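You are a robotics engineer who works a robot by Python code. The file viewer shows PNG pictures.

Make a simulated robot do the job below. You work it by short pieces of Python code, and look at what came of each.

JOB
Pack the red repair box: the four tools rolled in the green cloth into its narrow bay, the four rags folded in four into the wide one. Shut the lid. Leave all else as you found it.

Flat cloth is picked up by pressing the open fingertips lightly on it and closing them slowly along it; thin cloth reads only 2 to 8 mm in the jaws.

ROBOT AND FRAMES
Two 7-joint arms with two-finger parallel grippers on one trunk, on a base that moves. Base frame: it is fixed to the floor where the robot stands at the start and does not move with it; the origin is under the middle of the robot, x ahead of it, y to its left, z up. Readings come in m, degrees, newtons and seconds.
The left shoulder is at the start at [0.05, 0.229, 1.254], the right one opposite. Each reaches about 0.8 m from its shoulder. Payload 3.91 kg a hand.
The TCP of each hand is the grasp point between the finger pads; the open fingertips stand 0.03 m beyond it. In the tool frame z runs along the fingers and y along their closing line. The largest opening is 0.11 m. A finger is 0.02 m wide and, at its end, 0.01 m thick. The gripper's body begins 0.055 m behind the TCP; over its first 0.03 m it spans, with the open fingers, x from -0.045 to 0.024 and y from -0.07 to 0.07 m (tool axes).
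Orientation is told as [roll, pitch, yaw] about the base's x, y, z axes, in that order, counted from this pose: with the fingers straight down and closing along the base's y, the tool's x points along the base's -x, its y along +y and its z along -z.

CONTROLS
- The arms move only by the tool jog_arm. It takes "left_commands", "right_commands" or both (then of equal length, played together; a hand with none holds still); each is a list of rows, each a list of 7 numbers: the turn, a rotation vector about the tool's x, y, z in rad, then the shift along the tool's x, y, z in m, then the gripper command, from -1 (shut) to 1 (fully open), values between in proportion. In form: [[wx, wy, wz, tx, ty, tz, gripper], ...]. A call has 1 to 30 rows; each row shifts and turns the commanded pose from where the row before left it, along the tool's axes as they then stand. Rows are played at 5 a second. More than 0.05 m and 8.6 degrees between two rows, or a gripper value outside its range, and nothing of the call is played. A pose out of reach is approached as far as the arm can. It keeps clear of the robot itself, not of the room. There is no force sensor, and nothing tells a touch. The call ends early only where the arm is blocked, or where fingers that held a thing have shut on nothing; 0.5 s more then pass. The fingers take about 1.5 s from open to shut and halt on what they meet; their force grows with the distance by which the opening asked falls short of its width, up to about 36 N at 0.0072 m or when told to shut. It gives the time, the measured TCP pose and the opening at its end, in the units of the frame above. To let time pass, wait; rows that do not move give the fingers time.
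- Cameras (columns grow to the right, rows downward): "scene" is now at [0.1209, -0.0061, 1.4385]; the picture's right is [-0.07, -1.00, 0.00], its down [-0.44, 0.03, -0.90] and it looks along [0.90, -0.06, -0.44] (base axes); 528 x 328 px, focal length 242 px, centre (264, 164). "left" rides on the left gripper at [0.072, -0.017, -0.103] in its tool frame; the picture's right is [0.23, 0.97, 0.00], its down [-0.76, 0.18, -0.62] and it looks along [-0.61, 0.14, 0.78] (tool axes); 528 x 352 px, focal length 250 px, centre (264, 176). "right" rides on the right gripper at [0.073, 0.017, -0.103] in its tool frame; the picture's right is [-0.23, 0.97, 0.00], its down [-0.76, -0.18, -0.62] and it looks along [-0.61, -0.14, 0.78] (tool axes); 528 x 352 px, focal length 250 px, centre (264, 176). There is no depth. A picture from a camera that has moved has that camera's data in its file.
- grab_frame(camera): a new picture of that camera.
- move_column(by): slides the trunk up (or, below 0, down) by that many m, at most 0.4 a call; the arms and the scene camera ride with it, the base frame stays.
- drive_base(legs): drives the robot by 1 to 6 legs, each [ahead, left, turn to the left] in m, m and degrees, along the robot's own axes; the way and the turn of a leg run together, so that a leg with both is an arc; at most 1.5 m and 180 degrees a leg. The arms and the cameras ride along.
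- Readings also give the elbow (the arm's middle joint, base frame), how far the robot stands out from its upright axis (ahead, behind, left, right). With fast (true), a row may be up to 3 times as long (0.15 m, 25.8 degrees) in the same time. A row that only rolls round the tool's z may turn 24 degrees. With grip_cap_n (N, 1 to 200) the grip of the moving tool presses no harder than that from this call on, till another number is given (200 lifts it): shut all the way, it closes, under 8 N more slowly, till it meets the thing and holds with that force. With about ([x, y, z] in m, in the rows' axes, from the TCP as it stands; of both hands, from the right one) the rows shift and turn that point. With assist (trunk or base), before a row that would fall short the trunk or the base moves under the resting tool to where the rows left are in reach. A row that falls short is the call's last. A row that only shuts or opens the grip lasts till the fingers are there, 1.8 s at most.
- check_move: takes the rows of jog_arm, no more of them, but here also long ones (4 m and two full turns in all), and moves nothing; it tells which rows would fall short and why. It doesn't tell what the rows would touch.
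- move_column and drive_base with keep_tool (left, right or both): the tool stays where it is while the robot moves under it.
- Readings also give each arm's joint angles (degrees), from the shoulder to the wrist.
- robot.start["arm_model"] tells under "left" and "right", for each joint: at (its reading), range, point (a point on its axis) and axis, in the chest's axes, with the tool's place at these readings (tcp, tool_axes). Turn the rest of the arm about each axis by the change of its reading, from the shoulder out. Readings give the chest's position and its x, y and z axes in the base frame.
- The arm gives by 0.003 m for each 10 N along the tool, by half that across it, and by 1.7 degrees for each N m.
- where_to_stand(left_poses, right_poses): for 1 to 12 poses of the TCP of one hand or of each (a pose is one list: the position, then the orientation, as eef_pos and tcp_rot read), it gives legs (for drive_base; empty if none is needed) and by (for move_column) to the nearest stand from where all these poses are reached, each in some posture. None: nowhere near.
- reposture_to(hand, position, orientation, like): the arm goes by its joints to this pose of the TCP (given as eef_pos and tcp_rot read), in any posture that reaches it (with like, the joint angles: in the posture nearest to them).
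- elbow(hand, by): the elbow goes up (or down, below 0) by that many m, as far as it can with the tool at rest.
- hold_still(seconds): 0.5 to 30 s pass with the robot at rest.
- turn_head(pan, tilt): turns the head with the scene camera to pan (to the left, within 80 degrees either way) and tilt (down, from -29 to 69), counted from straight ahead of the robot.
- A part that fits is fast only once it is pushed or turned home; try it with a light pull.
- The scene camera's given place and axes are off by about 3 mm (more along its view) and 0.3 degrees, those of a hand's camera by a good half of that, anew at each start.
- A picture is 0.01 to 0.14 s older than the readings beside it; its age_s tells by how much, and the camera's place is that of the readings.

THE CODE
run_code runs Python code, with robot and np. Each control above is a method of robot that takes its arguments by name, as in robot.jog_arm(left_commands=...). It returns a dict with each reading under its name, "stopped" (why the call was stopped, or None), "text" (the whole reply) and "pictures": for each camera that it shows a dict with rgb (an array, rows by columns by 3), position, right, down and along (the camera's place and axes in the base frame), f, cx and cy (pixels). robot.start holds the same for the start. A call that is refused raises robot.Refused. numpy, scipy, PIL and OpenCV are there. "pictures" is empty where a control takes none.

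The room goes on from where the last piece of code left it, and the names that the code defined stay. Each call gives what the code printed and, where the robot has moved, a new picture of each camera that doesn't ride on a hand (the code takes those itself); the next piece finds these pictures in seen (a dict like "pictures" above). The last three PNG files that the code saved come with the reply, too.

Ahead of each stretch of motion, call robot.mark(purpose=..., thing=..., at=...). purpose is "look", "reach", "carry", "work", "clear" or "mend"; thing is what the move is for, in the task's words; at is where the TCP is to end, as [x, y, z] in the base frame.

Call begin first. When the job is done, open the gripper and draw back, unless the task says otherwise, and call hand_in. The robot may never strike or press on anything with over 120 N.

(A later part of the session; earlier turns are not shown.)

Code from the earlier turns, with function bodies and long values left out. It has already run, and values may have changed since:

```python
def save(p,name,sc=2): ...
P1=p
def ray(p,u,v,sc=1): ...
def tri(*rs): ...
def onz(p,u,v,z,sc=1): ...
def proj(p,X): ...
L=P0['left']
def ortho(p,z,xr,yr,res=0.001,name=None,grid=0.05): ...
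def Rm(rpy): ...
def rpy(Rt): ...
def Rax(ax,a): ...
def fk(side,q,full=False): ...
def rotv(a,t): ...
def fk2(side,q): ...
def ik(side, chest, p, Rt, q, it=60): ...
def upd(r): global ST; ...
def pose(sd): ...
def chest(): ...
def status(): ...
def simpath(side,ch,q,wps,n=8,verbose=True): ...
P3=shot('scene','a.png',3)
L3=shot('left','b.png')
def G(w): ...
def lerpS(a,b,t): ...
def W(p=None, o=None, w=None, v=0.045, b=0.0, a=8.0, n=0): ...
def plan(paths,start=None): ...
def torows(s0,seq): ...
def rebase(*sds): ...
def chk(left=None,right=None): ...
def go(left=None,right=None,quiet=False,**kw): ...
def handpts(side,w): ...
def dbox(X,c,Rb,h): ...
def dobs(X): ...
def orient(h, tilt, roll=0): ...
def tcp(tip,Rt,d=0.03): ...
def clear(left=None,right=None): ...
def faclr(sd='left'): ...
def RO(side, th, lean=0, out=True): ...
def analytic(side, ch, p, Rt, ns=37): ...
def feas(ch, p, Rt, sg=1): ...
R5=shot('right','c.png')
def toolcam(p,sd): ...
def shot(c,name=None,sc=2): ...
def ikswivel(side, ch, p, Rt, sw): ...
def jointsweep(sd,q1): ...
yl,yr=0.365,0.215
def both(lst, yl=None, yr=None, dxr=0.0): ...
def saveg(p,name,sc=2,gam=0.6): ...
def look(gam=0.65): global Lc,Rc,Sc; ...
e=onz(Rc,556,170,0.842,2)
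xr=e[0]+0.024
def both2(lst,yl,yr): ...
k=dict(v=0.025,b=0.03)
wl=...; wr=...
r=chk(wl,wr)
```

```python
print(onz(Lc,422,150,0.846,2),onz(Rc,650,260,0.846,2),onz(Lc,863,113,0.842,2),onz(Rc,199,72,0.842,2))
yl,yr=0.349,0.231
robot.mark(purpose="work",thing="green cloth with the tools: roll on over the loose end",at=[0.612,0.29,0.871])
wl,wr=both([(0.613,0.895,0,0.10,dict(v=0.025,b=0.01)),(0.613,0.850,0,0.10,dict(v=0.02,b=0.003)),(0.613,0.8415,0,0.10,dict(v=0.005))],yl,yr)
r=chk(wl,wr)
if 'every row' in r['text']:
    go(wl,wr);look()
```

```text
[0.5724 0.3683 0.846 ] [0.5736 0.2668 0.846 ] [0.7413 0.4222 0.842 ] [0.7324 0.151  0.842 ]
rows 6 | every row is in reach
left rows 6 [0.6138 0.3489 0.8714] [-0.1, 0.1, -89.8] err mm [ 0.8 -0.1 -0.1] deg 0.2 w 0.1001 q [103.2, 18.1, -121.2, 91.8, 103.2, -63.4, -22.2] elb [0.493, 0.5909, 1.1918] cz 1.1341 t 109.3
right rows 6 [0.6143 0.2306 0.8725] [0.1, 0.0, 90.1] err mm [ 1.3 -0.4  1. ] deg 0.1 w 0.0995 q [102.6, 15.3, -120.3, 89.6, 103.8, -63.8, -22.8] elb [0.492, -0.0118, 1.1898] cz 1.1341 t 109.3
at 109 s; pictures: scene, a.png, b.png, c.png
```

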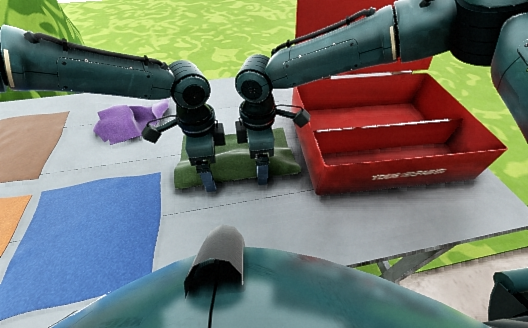

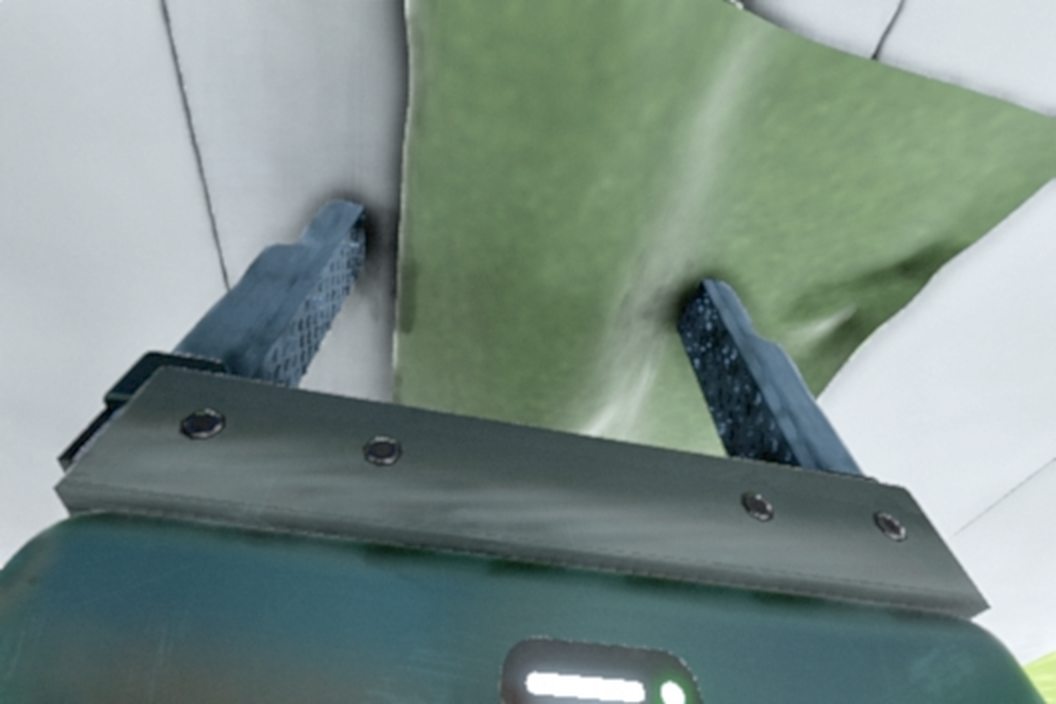

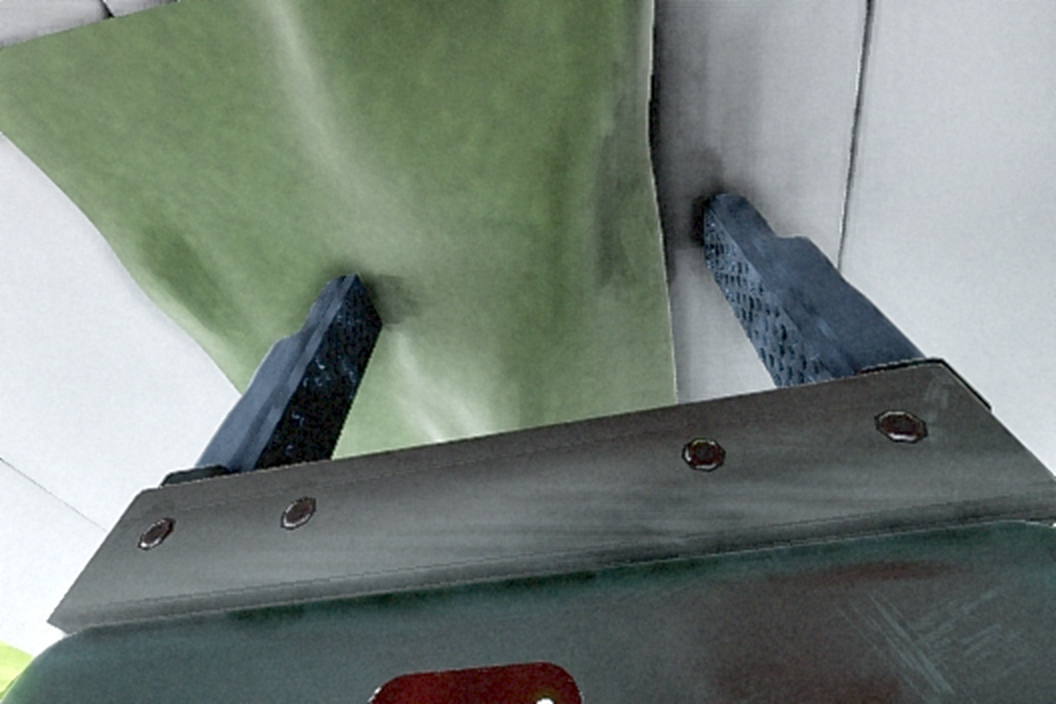

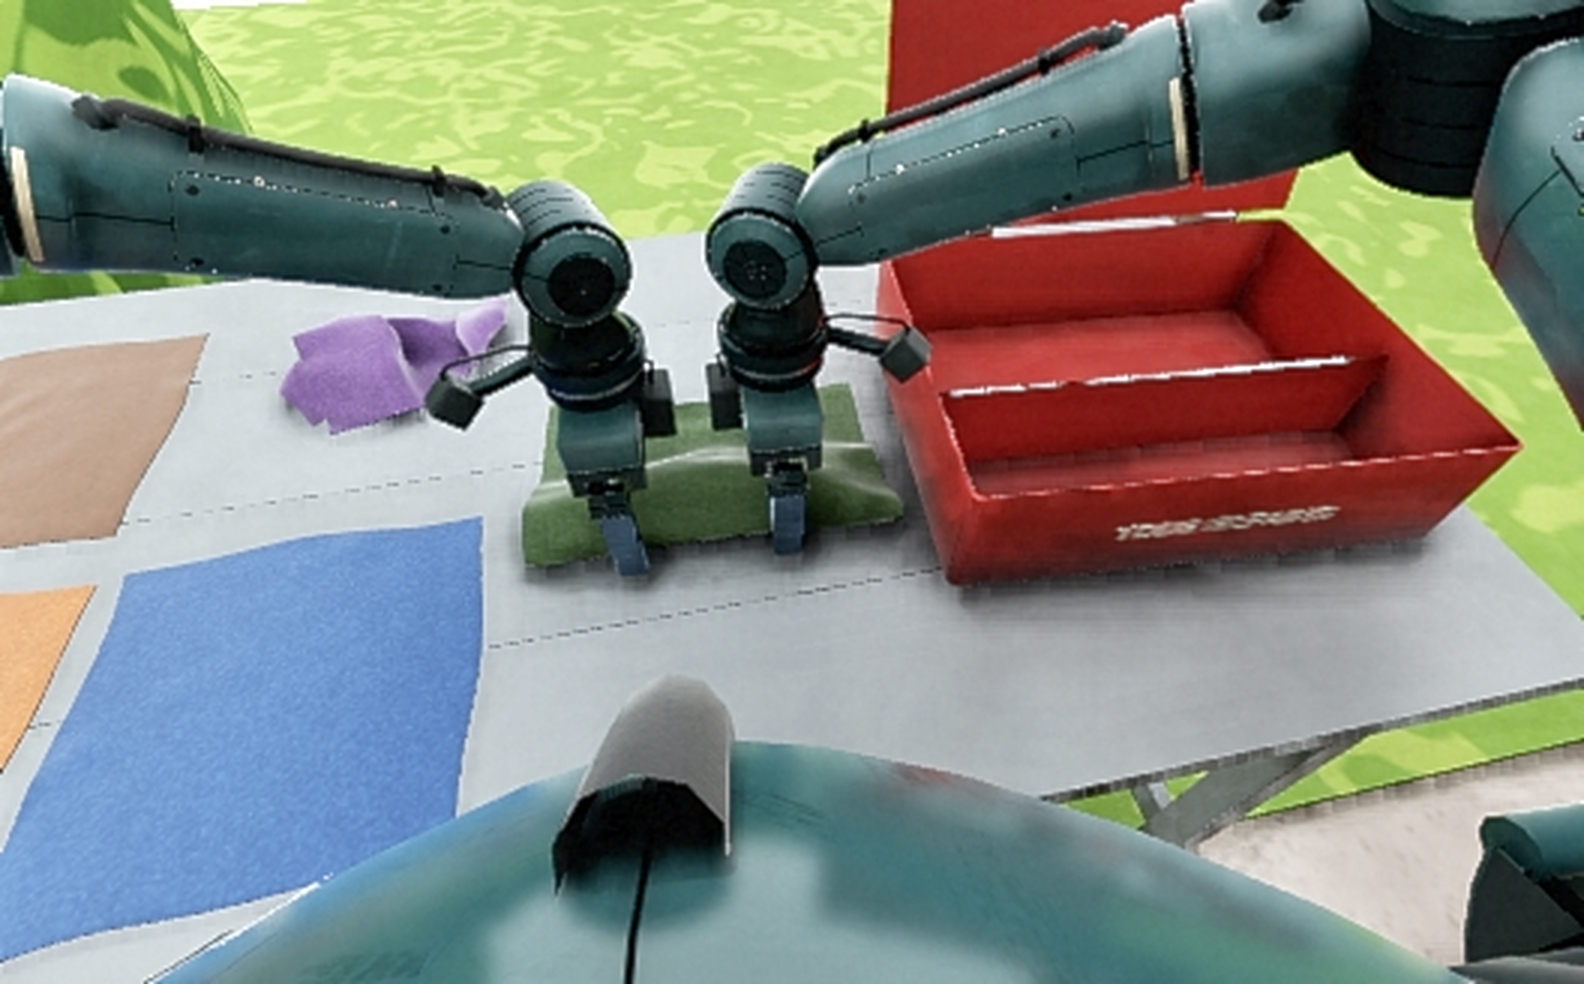

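```python
wl,wr=both([(0.621,0.842,0,0.062,dict(n=6)),(0.621,0.842,0,0.0,dict())],yl,yr)
go(wl,wr,grip_cap_n=15);look()
```

```text
left rows 7 [0.6209 0.3491 0.8723] [0.4, -0.2, -89.9] err mm [-0.1  0.1  0.3] deg 0.5 w 0.0273 q [102.7, 18.0, -120.7, 90.4, 102.9, -63.6, -23.2] elb [0.4941, 0.5899, 1.19] cz 1.1342 t 114.1
right rows 7 [0.6225 0.2308 0.8757] [-0.2, -0.3, 89.9] err mm [ 1.5 -0.2  3.7] deg 0.4 w 0.0291 q [102.1, 15.3, -119.4, 87.9, 103.9, -64.5, -24.0] elb [0.493, -0.012, 1.1881] cz 1.1342 t 114.1
at 114 s; pictures: scene, a.png, b.png, c.png
```

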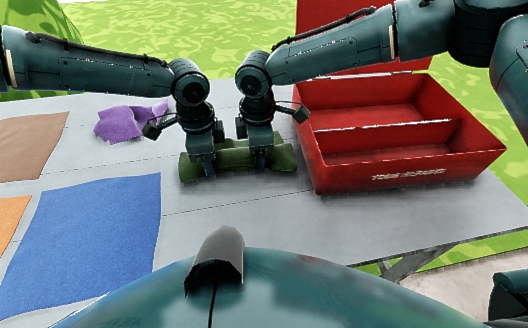

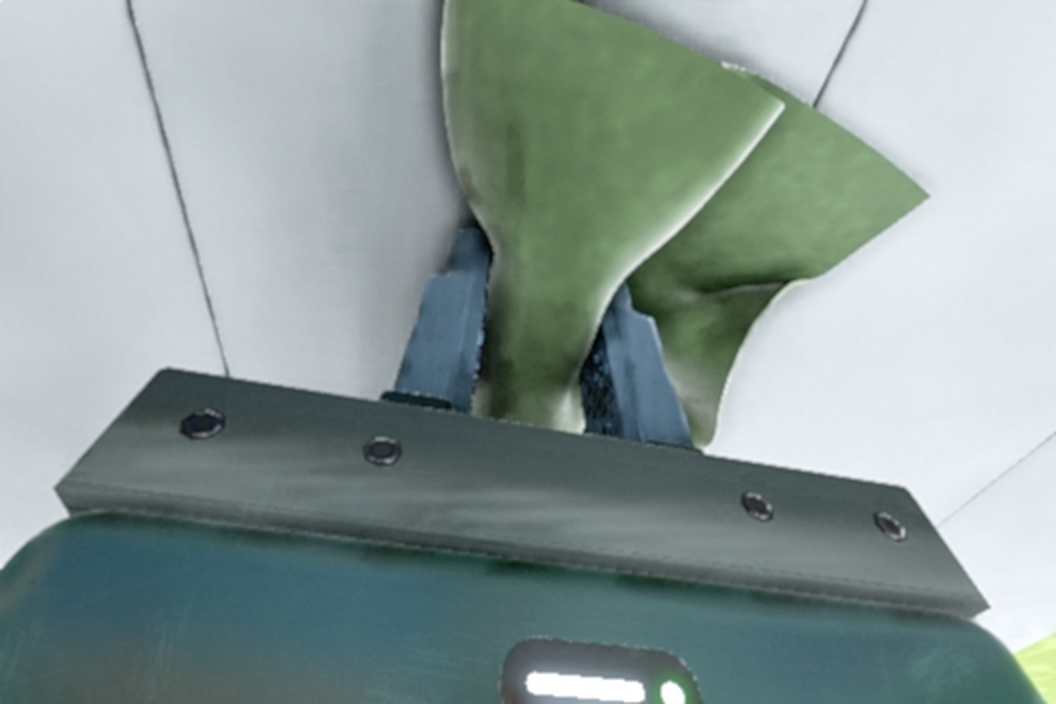

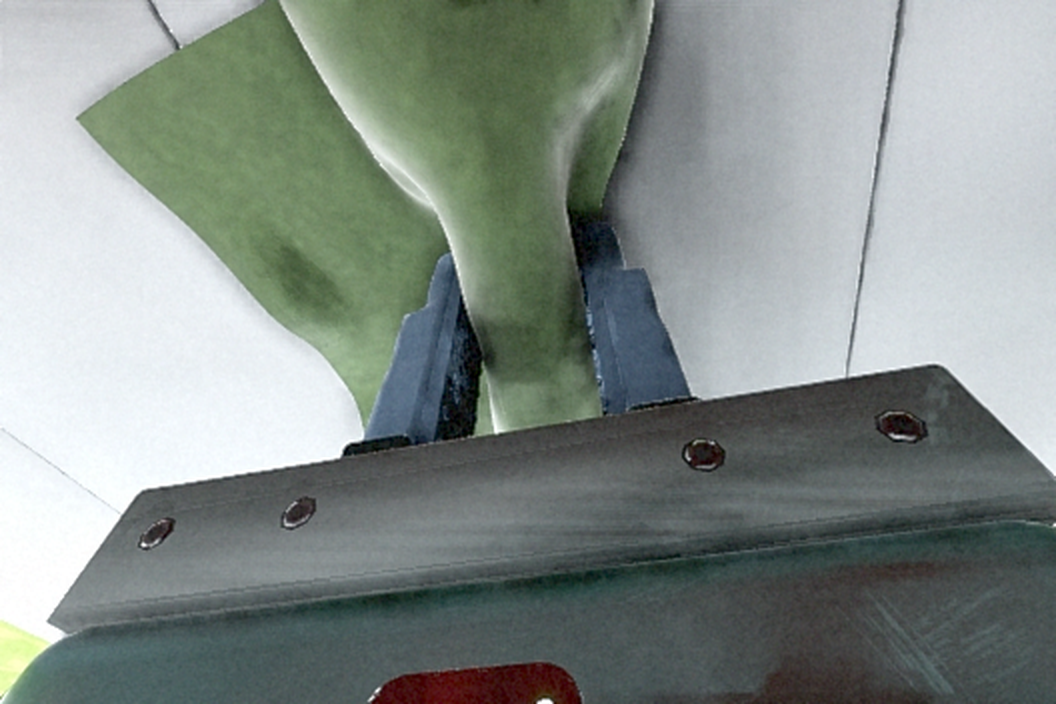

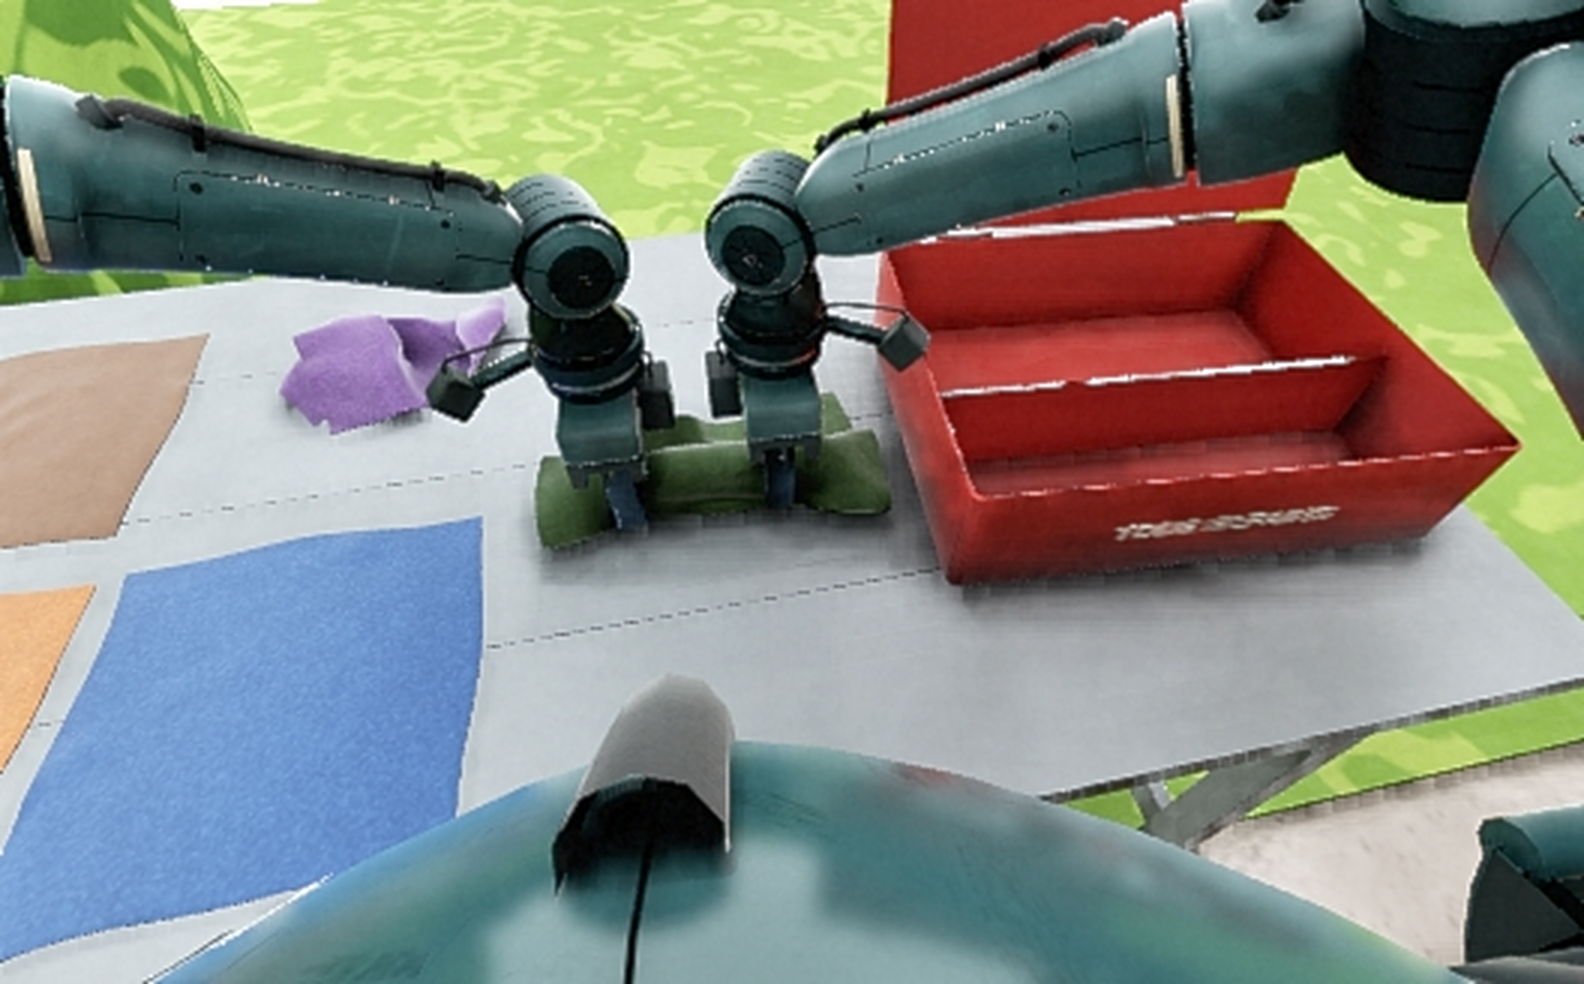

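```python
k=dict(v=0.02,b=0.02)
wl,wr=both([(0.612,0.885,-6,None,k),(0.572,0.932,-25,None,dict(v=0.02))],yl,yr)
w2=both([(0.588,0.903,-35,None,k),(0.635,0.873,-47,None,k),(0.66,0.863,-50,None,dict(v=0.015))],yl,yr)
clear(wl+w2[0],wr+w2[1]);r=chk(wl+w2[0],wr+w2[1])
if 'every row' in r['text']:
    go(wl,wr);look()
```

```text
left box clr 0.180 at row 10/13 body over table 0.032 tips 0.0153
right box clr 0.007 at row 10/13 body over table 0.032 tips 0.0153
rows 13 | every row is in reach
left rows 6 [0.5592 0.3477 0.9596] [25.4, -0.5, -89.9] err mm [-0.1 -1.3  0.4] deg 0.6 w 0.0273 q [122.2, 21.3, -122.7, 123.5, 77.8, -61.3, 14.3] elb [0.454, 0.6081, 1.2818] cz 1.1343 t 115.8
right rows 6 [0.56   0.2309 0.9596] [-24.7, -0.3, 90.1] err mm [ 0.7 -0.1  0.4] deg 0.4 w 0.0279 q [121.7, 18.6, -121.7, 121.1, 79.7, -60.9, 12.9] elb [0.454, -0.0291, 1.2829] cz 1.1343 t 115.8
at 116 s; pictures: scene, a.png, b.png, c.png
```

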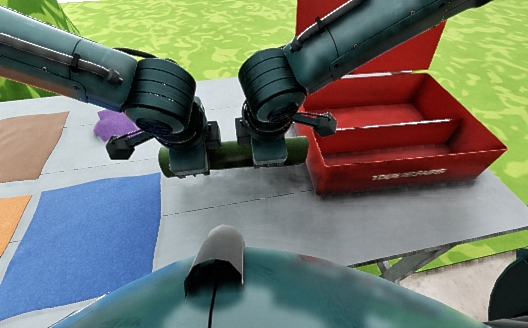

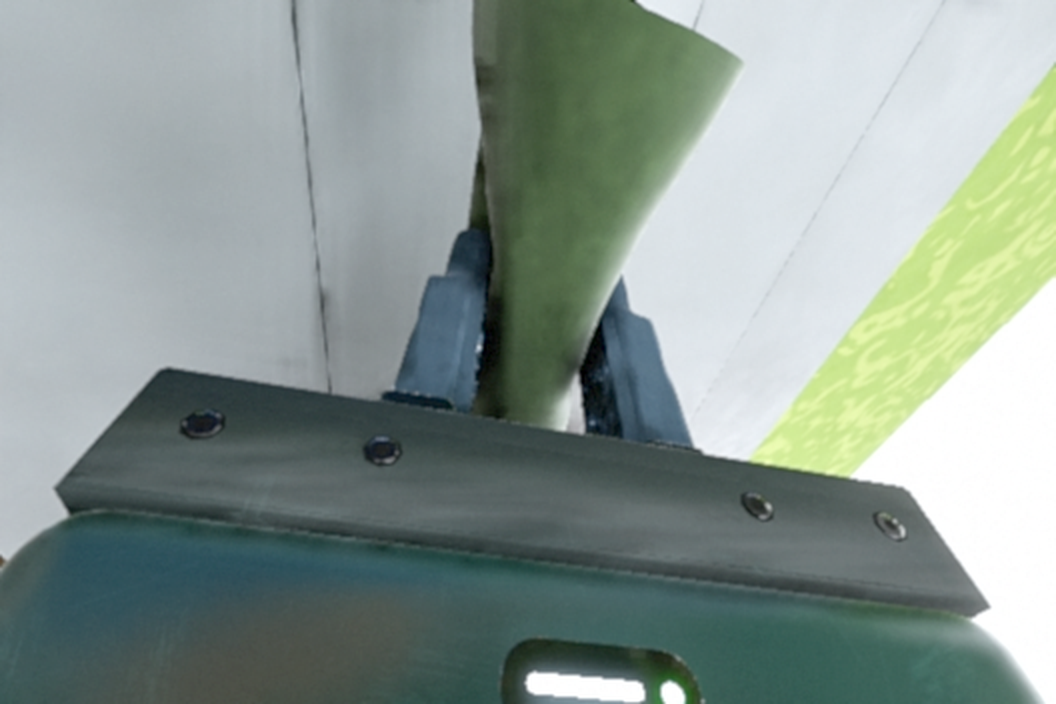

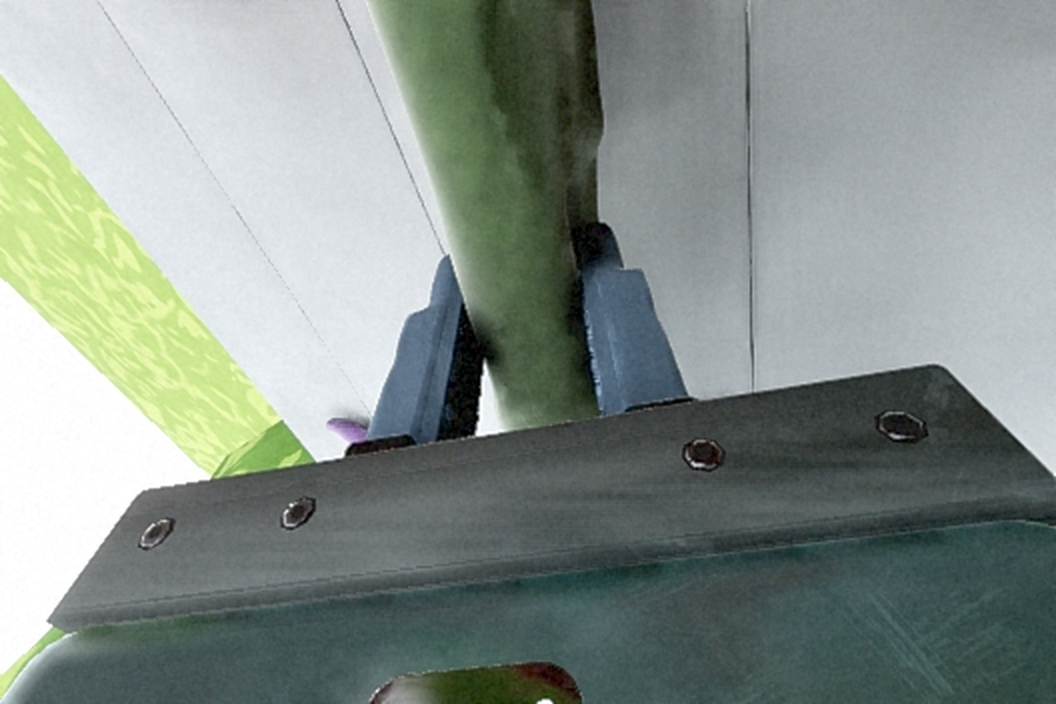

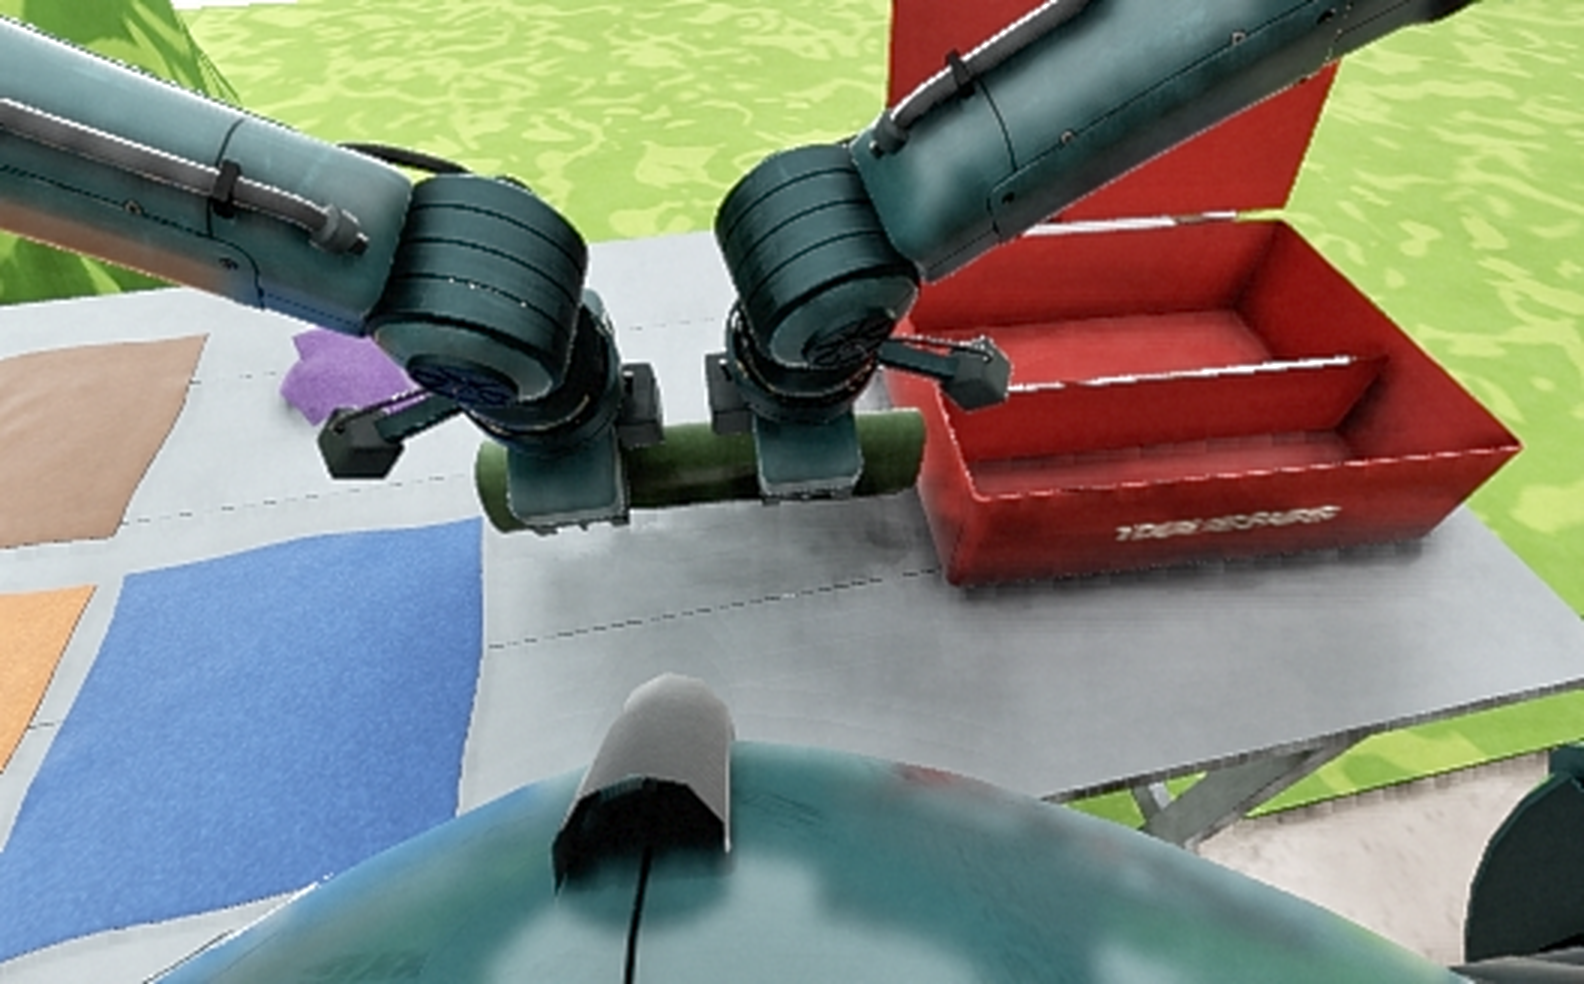

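```python
go(*w2);look()
```

```text
left rows 7 [0.6371 0.3486 0.8835] [50.3, -0.3, -89.9] err mm [ 0.1 -0.4  1.2] deg 0.4 w 0.0257 q [100.6, 18.9, -127.1, 115.5, 31.1, -72.3, 30.9] elb [0.4941, 0.5962, 1.1759] cz 1.1333 t 119.2
right rows 7 [0.6376 0.2312 0.8841] [-49.9, -0.1, 90.4] err mm [0.6 0.2 1.8] deg 0.4 w 0.0264 q [102.2, 14.8, -128.0, 113.5, 33.4, -70.4, 31.8] elb [0.4929, -0.0111, 1.1849] cz 1.1333 t 119.2
at 119 s; pictures: scene, a.png, b.png, c.png
```

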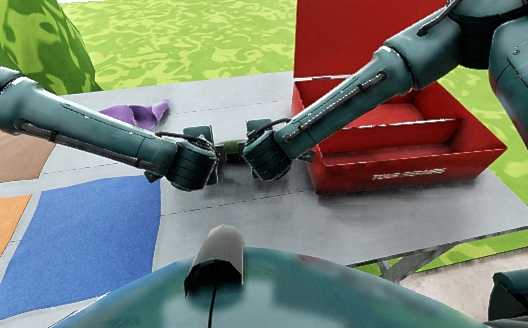

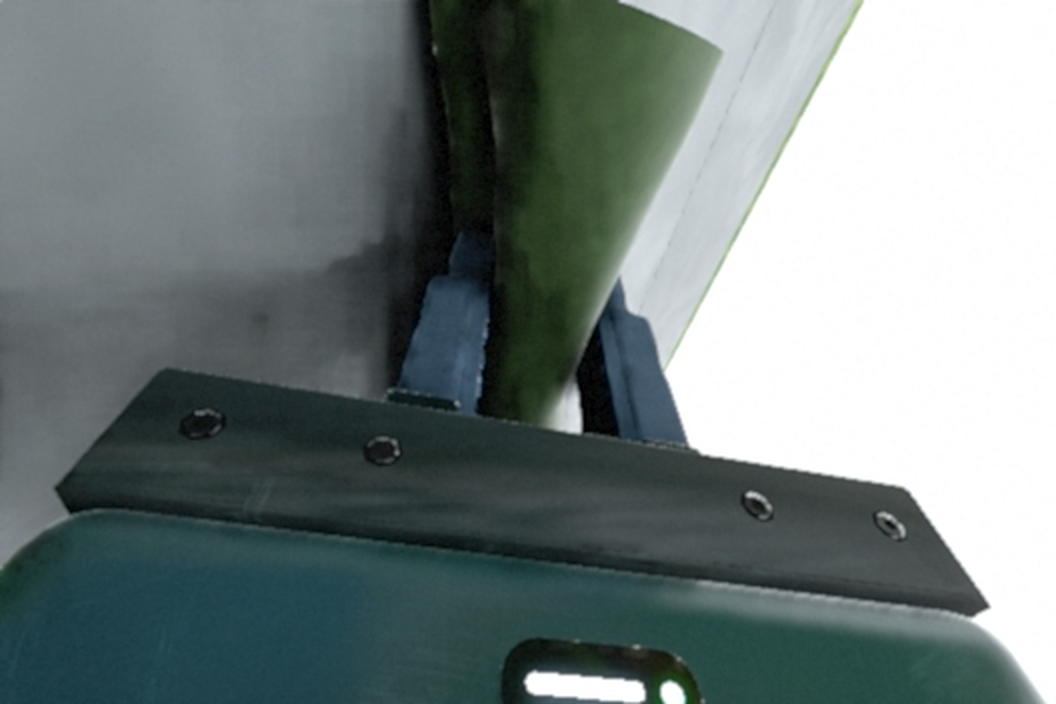

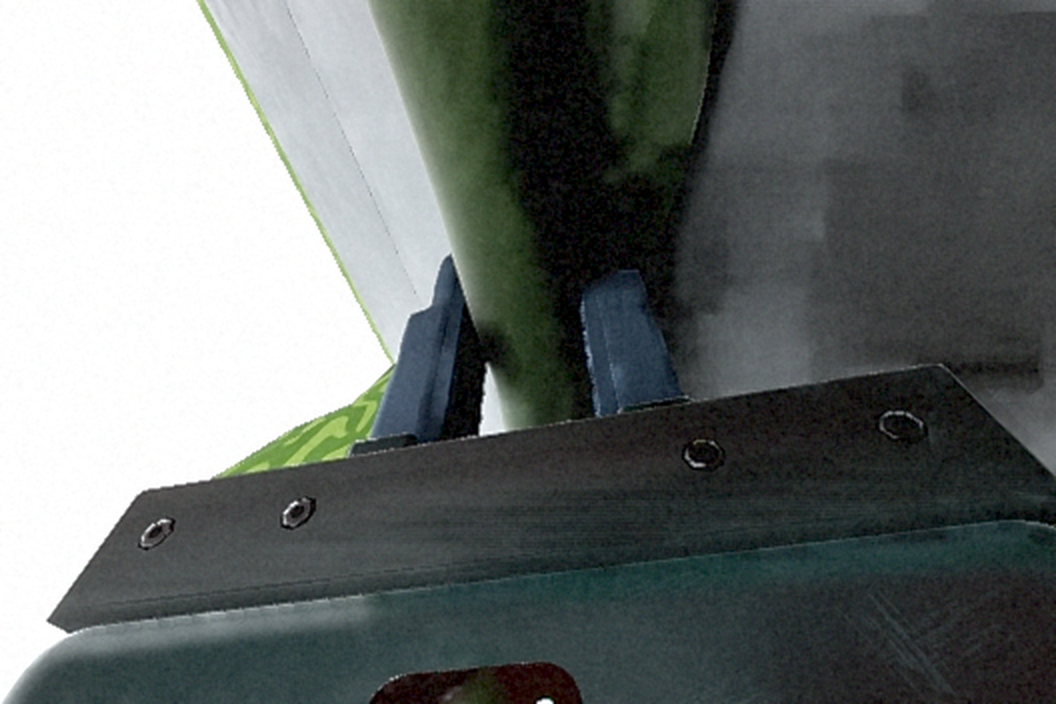

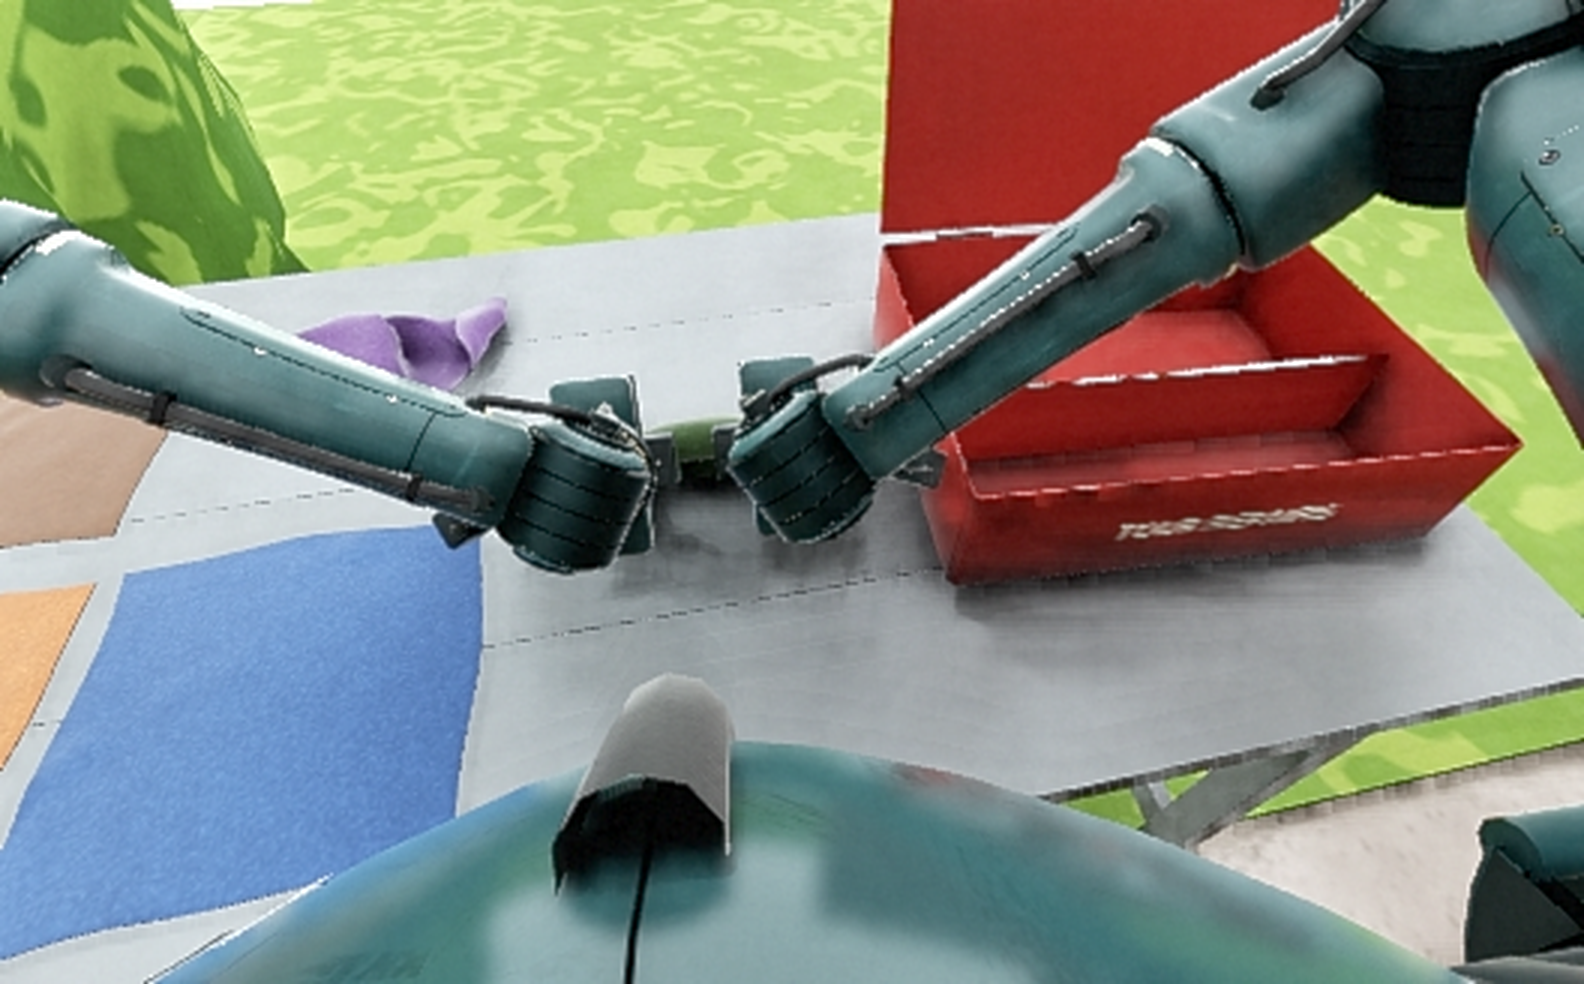

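```python
wl,wr=both([(0.6665,0.872,-50,0.046,dict(n=3)),(0.61,0.878,-50,0.05,dict(v=0.012,b=0.015)),(0.59,0.915,-35,0.07,dict(v=0.03,b=0.02)),(0.635,0.935,0,0.09,dict())],yl,yr)
clear(wl,wr);r=chk(wl,wr)
if 'every row' in r['text']:
    go(wl,wr);look()
```

```text
left box clr 0.180 at row 1/14 body over table 0.035 tips 0.0067
right box clr 0.007 at row 3/14 body over table 0.035 tips 0.0067
rows 14 | every row is in reach
left rows 14 [0.6346 0.3486 0.9652] [-0.1, -0.1, -90.0] err mm [-0.4 -0.4  0.2] deg 0.1 w 0.0905 q [105.4, 21.1, -107.7, 87.9, 105.3, -78.8, -26.6] elb [0.4862, 0.605, 1.208] cz 1.1349 t 122.4
right rows 14 [0.6362 0.2305 0.9664] [0.4, -0.1, 90.4] err mm [ 1.2 -0.5  1.4] deg 0.6 w 0.0899 q [106.5, 17.4, -109.4, 84.9, 107.7, -77.8, -28.0] elb [0.4852, -0.022, 1.214] cz 1.1349 t 122.4
at 122 s; pictures: scene, a.png, b.png, c.png
```

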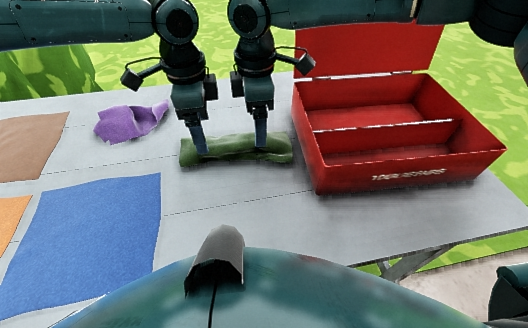

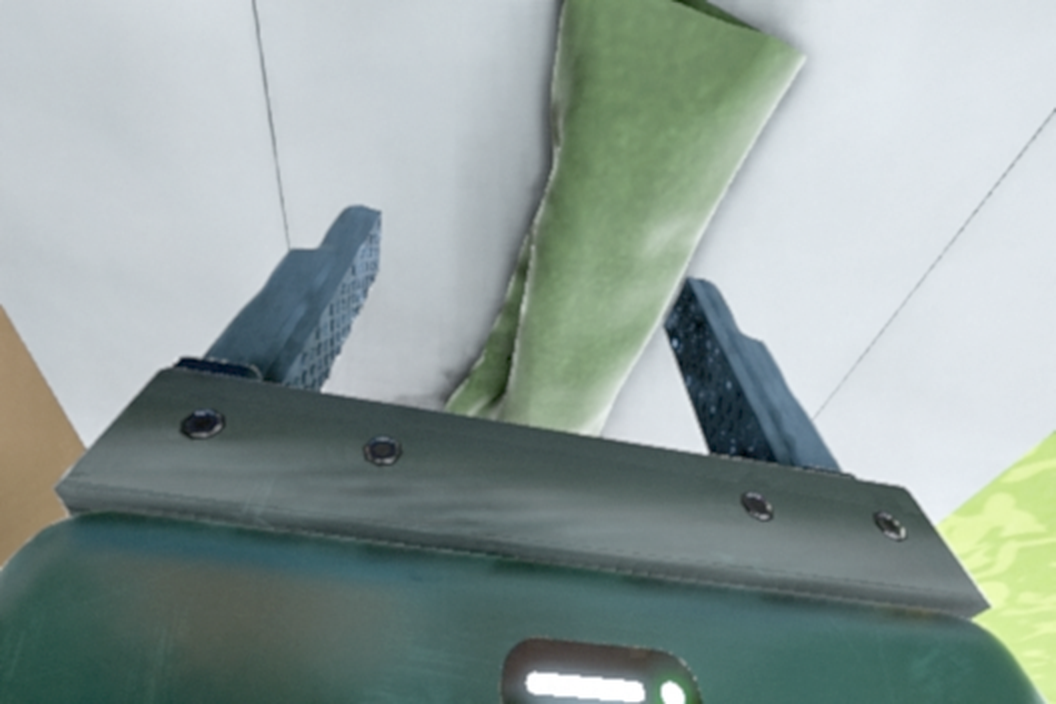

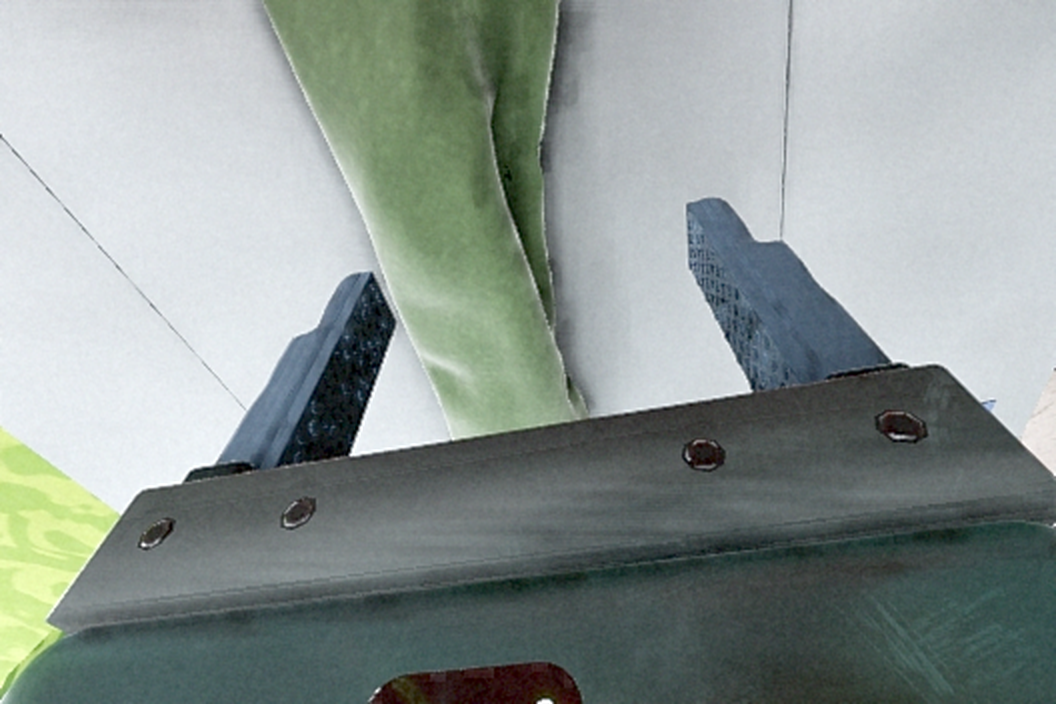

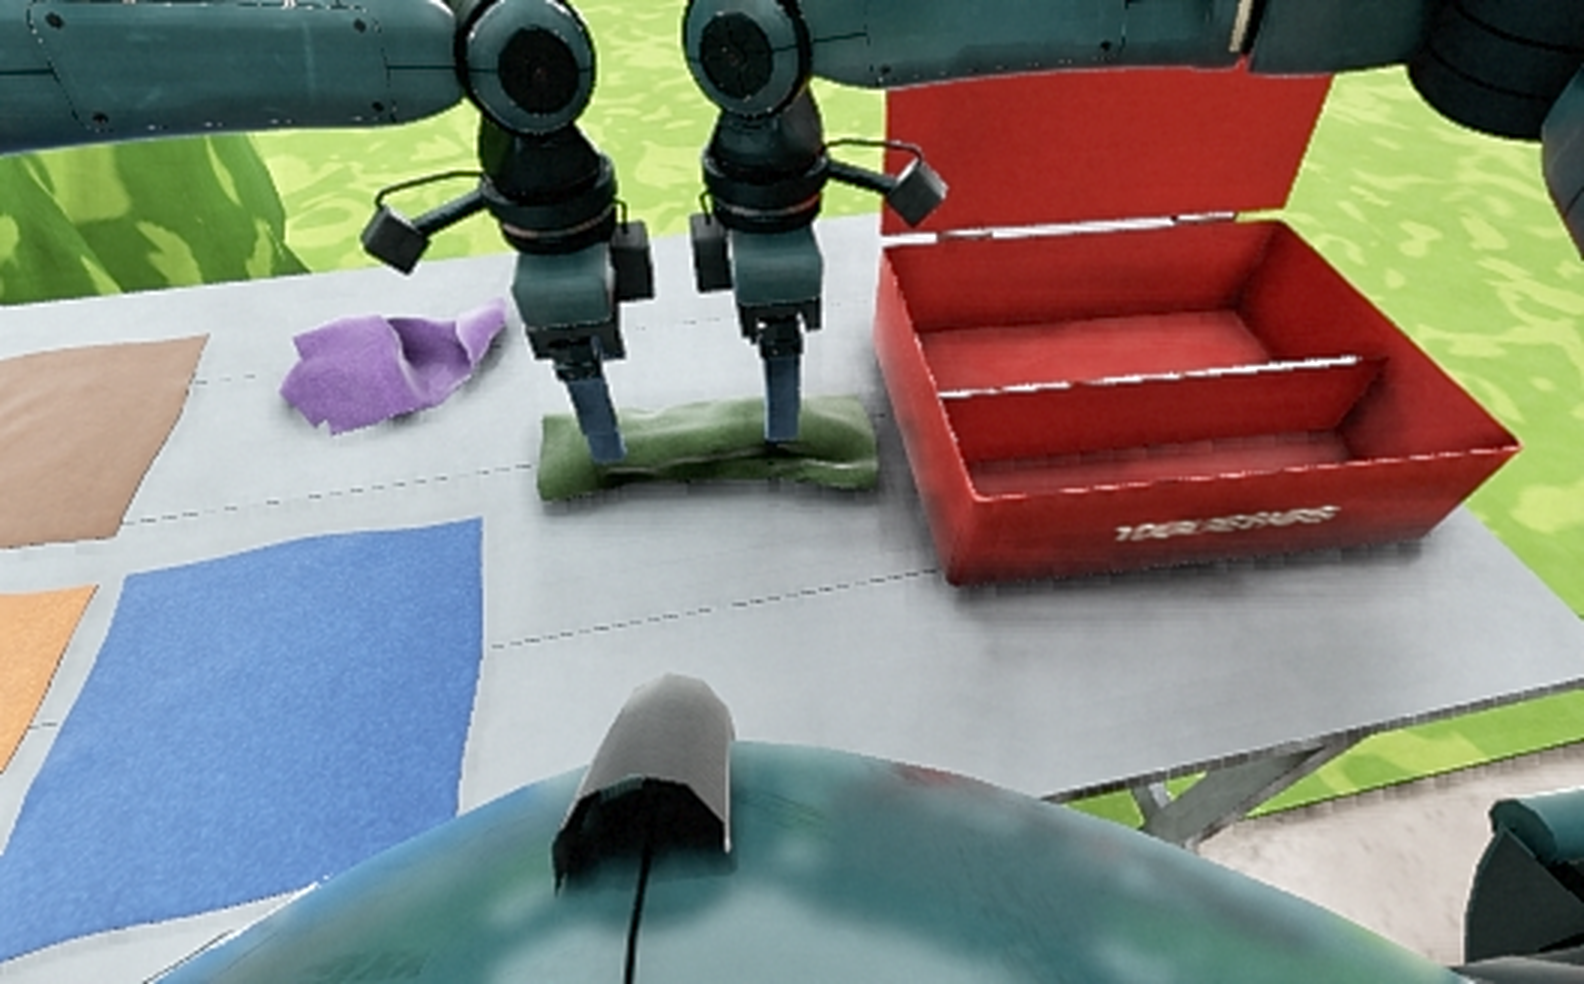

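```python
ortho(Lc,0.85,(0.58,0.78),(0.12,0.46),res=0.0004,name='a.png',grid=0.02);ortho(Rc,0.85,(0.58,0.78),(0.12,0.46),res=0.0004,name='b.png',grid=0.02)
print('top NL',tri(ray(Sc,975,497,3),ray(P3,903,806,3),ray(R5,538,254,2),ray(P1,958,552,3)))
print('top NR',tri(ray(Sc,1521,445,3),ray(P3,1449,835,3),ray(R5,149,331,2),ray(P1,1478,771,3)))
print('div L',tri(ray(Sc,942,397,3),ray(P3,896,689,3),ray(R5,556,348,2),ray(L,447,255,2)))
print('div R',tri(ray(Sc,1388,355,3),ray(P3,1343,707,3),ray(L3,512,269,2),ray(L,62,167,2)))
print('top FL',tri(ray(Sc,884,248,3),ray(P3,884,537,3),ray(L,425,388,2),ray(P1,1058,386,3)))
print('top FR',tri(ray(Sc,1283,221,3),ray(P3,1259,548,3),ray(L3,616,369,2),ray(P1,1466,503,3)))
print('floor FR',tri(ray(Sc,1238,309,3),ray(P3,1225,617,3),ray(L3,609,311,2),ray(L,147,282,2)))
```

```text
top NL (array([0.5154, 0.1196, 0.9387]), [0.0011, 0.0008, 0.0012, 0.0013])
top NR (array([ 0.5042, -0.2444,  0.9411]), [0.0009, 0.0015, 0.0019, 0.0027])
div L (array([0.6167, 0.1167, 0.9358]), [0.0066, 0.0015, 0.0027, 0.01])
div R (array([ 0.6234, -0.2434,  0.9193]), [0.0059, 0.0062, 0.0051, 0.0092])
top FL (array([0.8064, 0.1132, 0.9325]), [0.0046, 0.0028, 0.0102, 0.0045])
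top FR (array([ 0.793 , -0.2541,  0.9404]), [0.0051, 0.0035, 0.0072, 0.0036])
floor FR (array([ 0.774 , -0.2333,  0.8625]), [0.0093, 0.0083, 0.0061, 0.0115])
at 122 s; pictures: a.png, b.png
```

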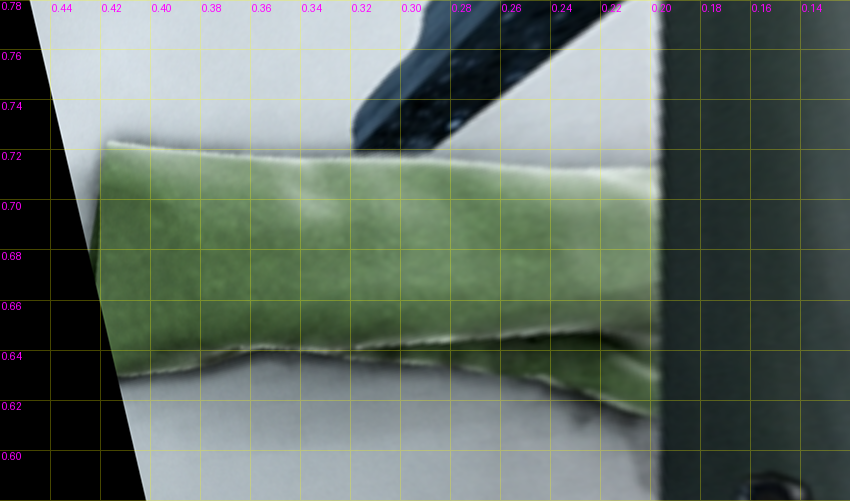

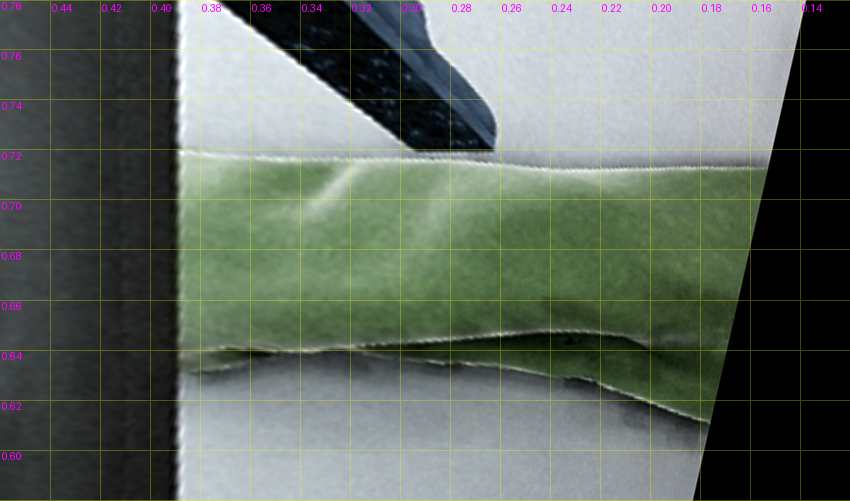

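```python
def linex(obs,y):
    A=[];b=[]
    for p,a_,b_,sc in obs:
        o,d1=ray(p,*a_,sc);_,d2=ray(p,*b_,sc);n=np.cross(d1,d2);n/=np.linalg.norm(n);A.append([n[0],n[2]]);b.append(n@o-n[1]*y)
    x,res,_,_=np.linalg.lstsq(np.array(A),np.array(b),rcond=None);return x.round(4),(np.array(A)@x-b).round(4)
for y in(0.05,-0.15): print('divider',y,linex([(Sc,(942,397),(1350,358),3),(P3,(896,689),(1343,707),3),(L3,(512,269),(800,2),2),(L,(62,167),(447,255),2),(R5,(346,384),(556,348),2)],y))
robot.mark(purpose="reach",thing="green cloth roll",at=[0.67,0.29,0.8695])
wl,wr=both([(0.671,0.89,0,0.11,dict(v=0.025,b=0.01)),(0.671,0.848,0,0.11,dict(v=0.02,b=0.003)),(0.671,0.8392,0,0.11,dict(v=0.005))],yl,yr,-0.003)
go(wl,wr)
wl,wr=both([(0.674,0.8392,0,0.07,dict(n=6)),(0.674,0.8405,0,0.05,dict(n=3)),(0.674,0.8405,0,0.0,dict())],yl,yr,-0.001)
go(wl,wr,grip_cap_n=12);look()
```

```text
divider 0.05 (array([0.6399, 0.9044]), array([ 0.0018, -0.002 , -0.0012,  0.0005,  0.0003]))
divider -0.15 (array([0.6337, 0.9068]), array([ 0.0028, -0.002 , -0.0018,  0.0008,  0.0018]))
left rows 7 [0.671  0.3491 0.8692] [0.3, -0.2, -90.1] err mm [0.  0.1 0. ] deg 0.4 w 0.11 q [94.6, 16.4, -111.8, 76.0, 99.5, -71.0, -32.3] elb [0.5009, 0.5801, 1.1519] cz 1.1349 t 124.2
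right rows 7 [0.6691 0.23   0.8704] [0.3, 0.0, 90.0] err mm [ 1.1 -1.   1.2] deg 0.3 w 0.1094 q [95.5, 12.8, -113.4, 73.6, 102.3, -70.6, -32.9] elb [0.5001, 0.0019, 1.1568] cz 1.1349 t 124.2
left rows 10 [0.6738 0.3489 0.8704] [0.2, 0.0, -89.7] err mm [-0.2 -0.1 -0.1] deg 0.4 w 0.0273 q [95.2, 15.7, -112.7, 74.9, 100.7, -70.8, -32.8] elb [0.502, 0.577, 1.155] cz 1.1354 t 132.1
right rows 10 [0.6735 0.2307 0.8723] [-0.1, -0.2, 89.9] err mm [ 0.5 -0.3  1.8] deg 0.2 w 0.0319 q [95.2, 12.6, -112.8, 72.6, 102.0, -70.9, -33.5] elb [0.5001, 0.0029, 1.1559] cz 1.1354 t 132.1
at 132 s; pictures: scene, a.png, b.png, c.png
```

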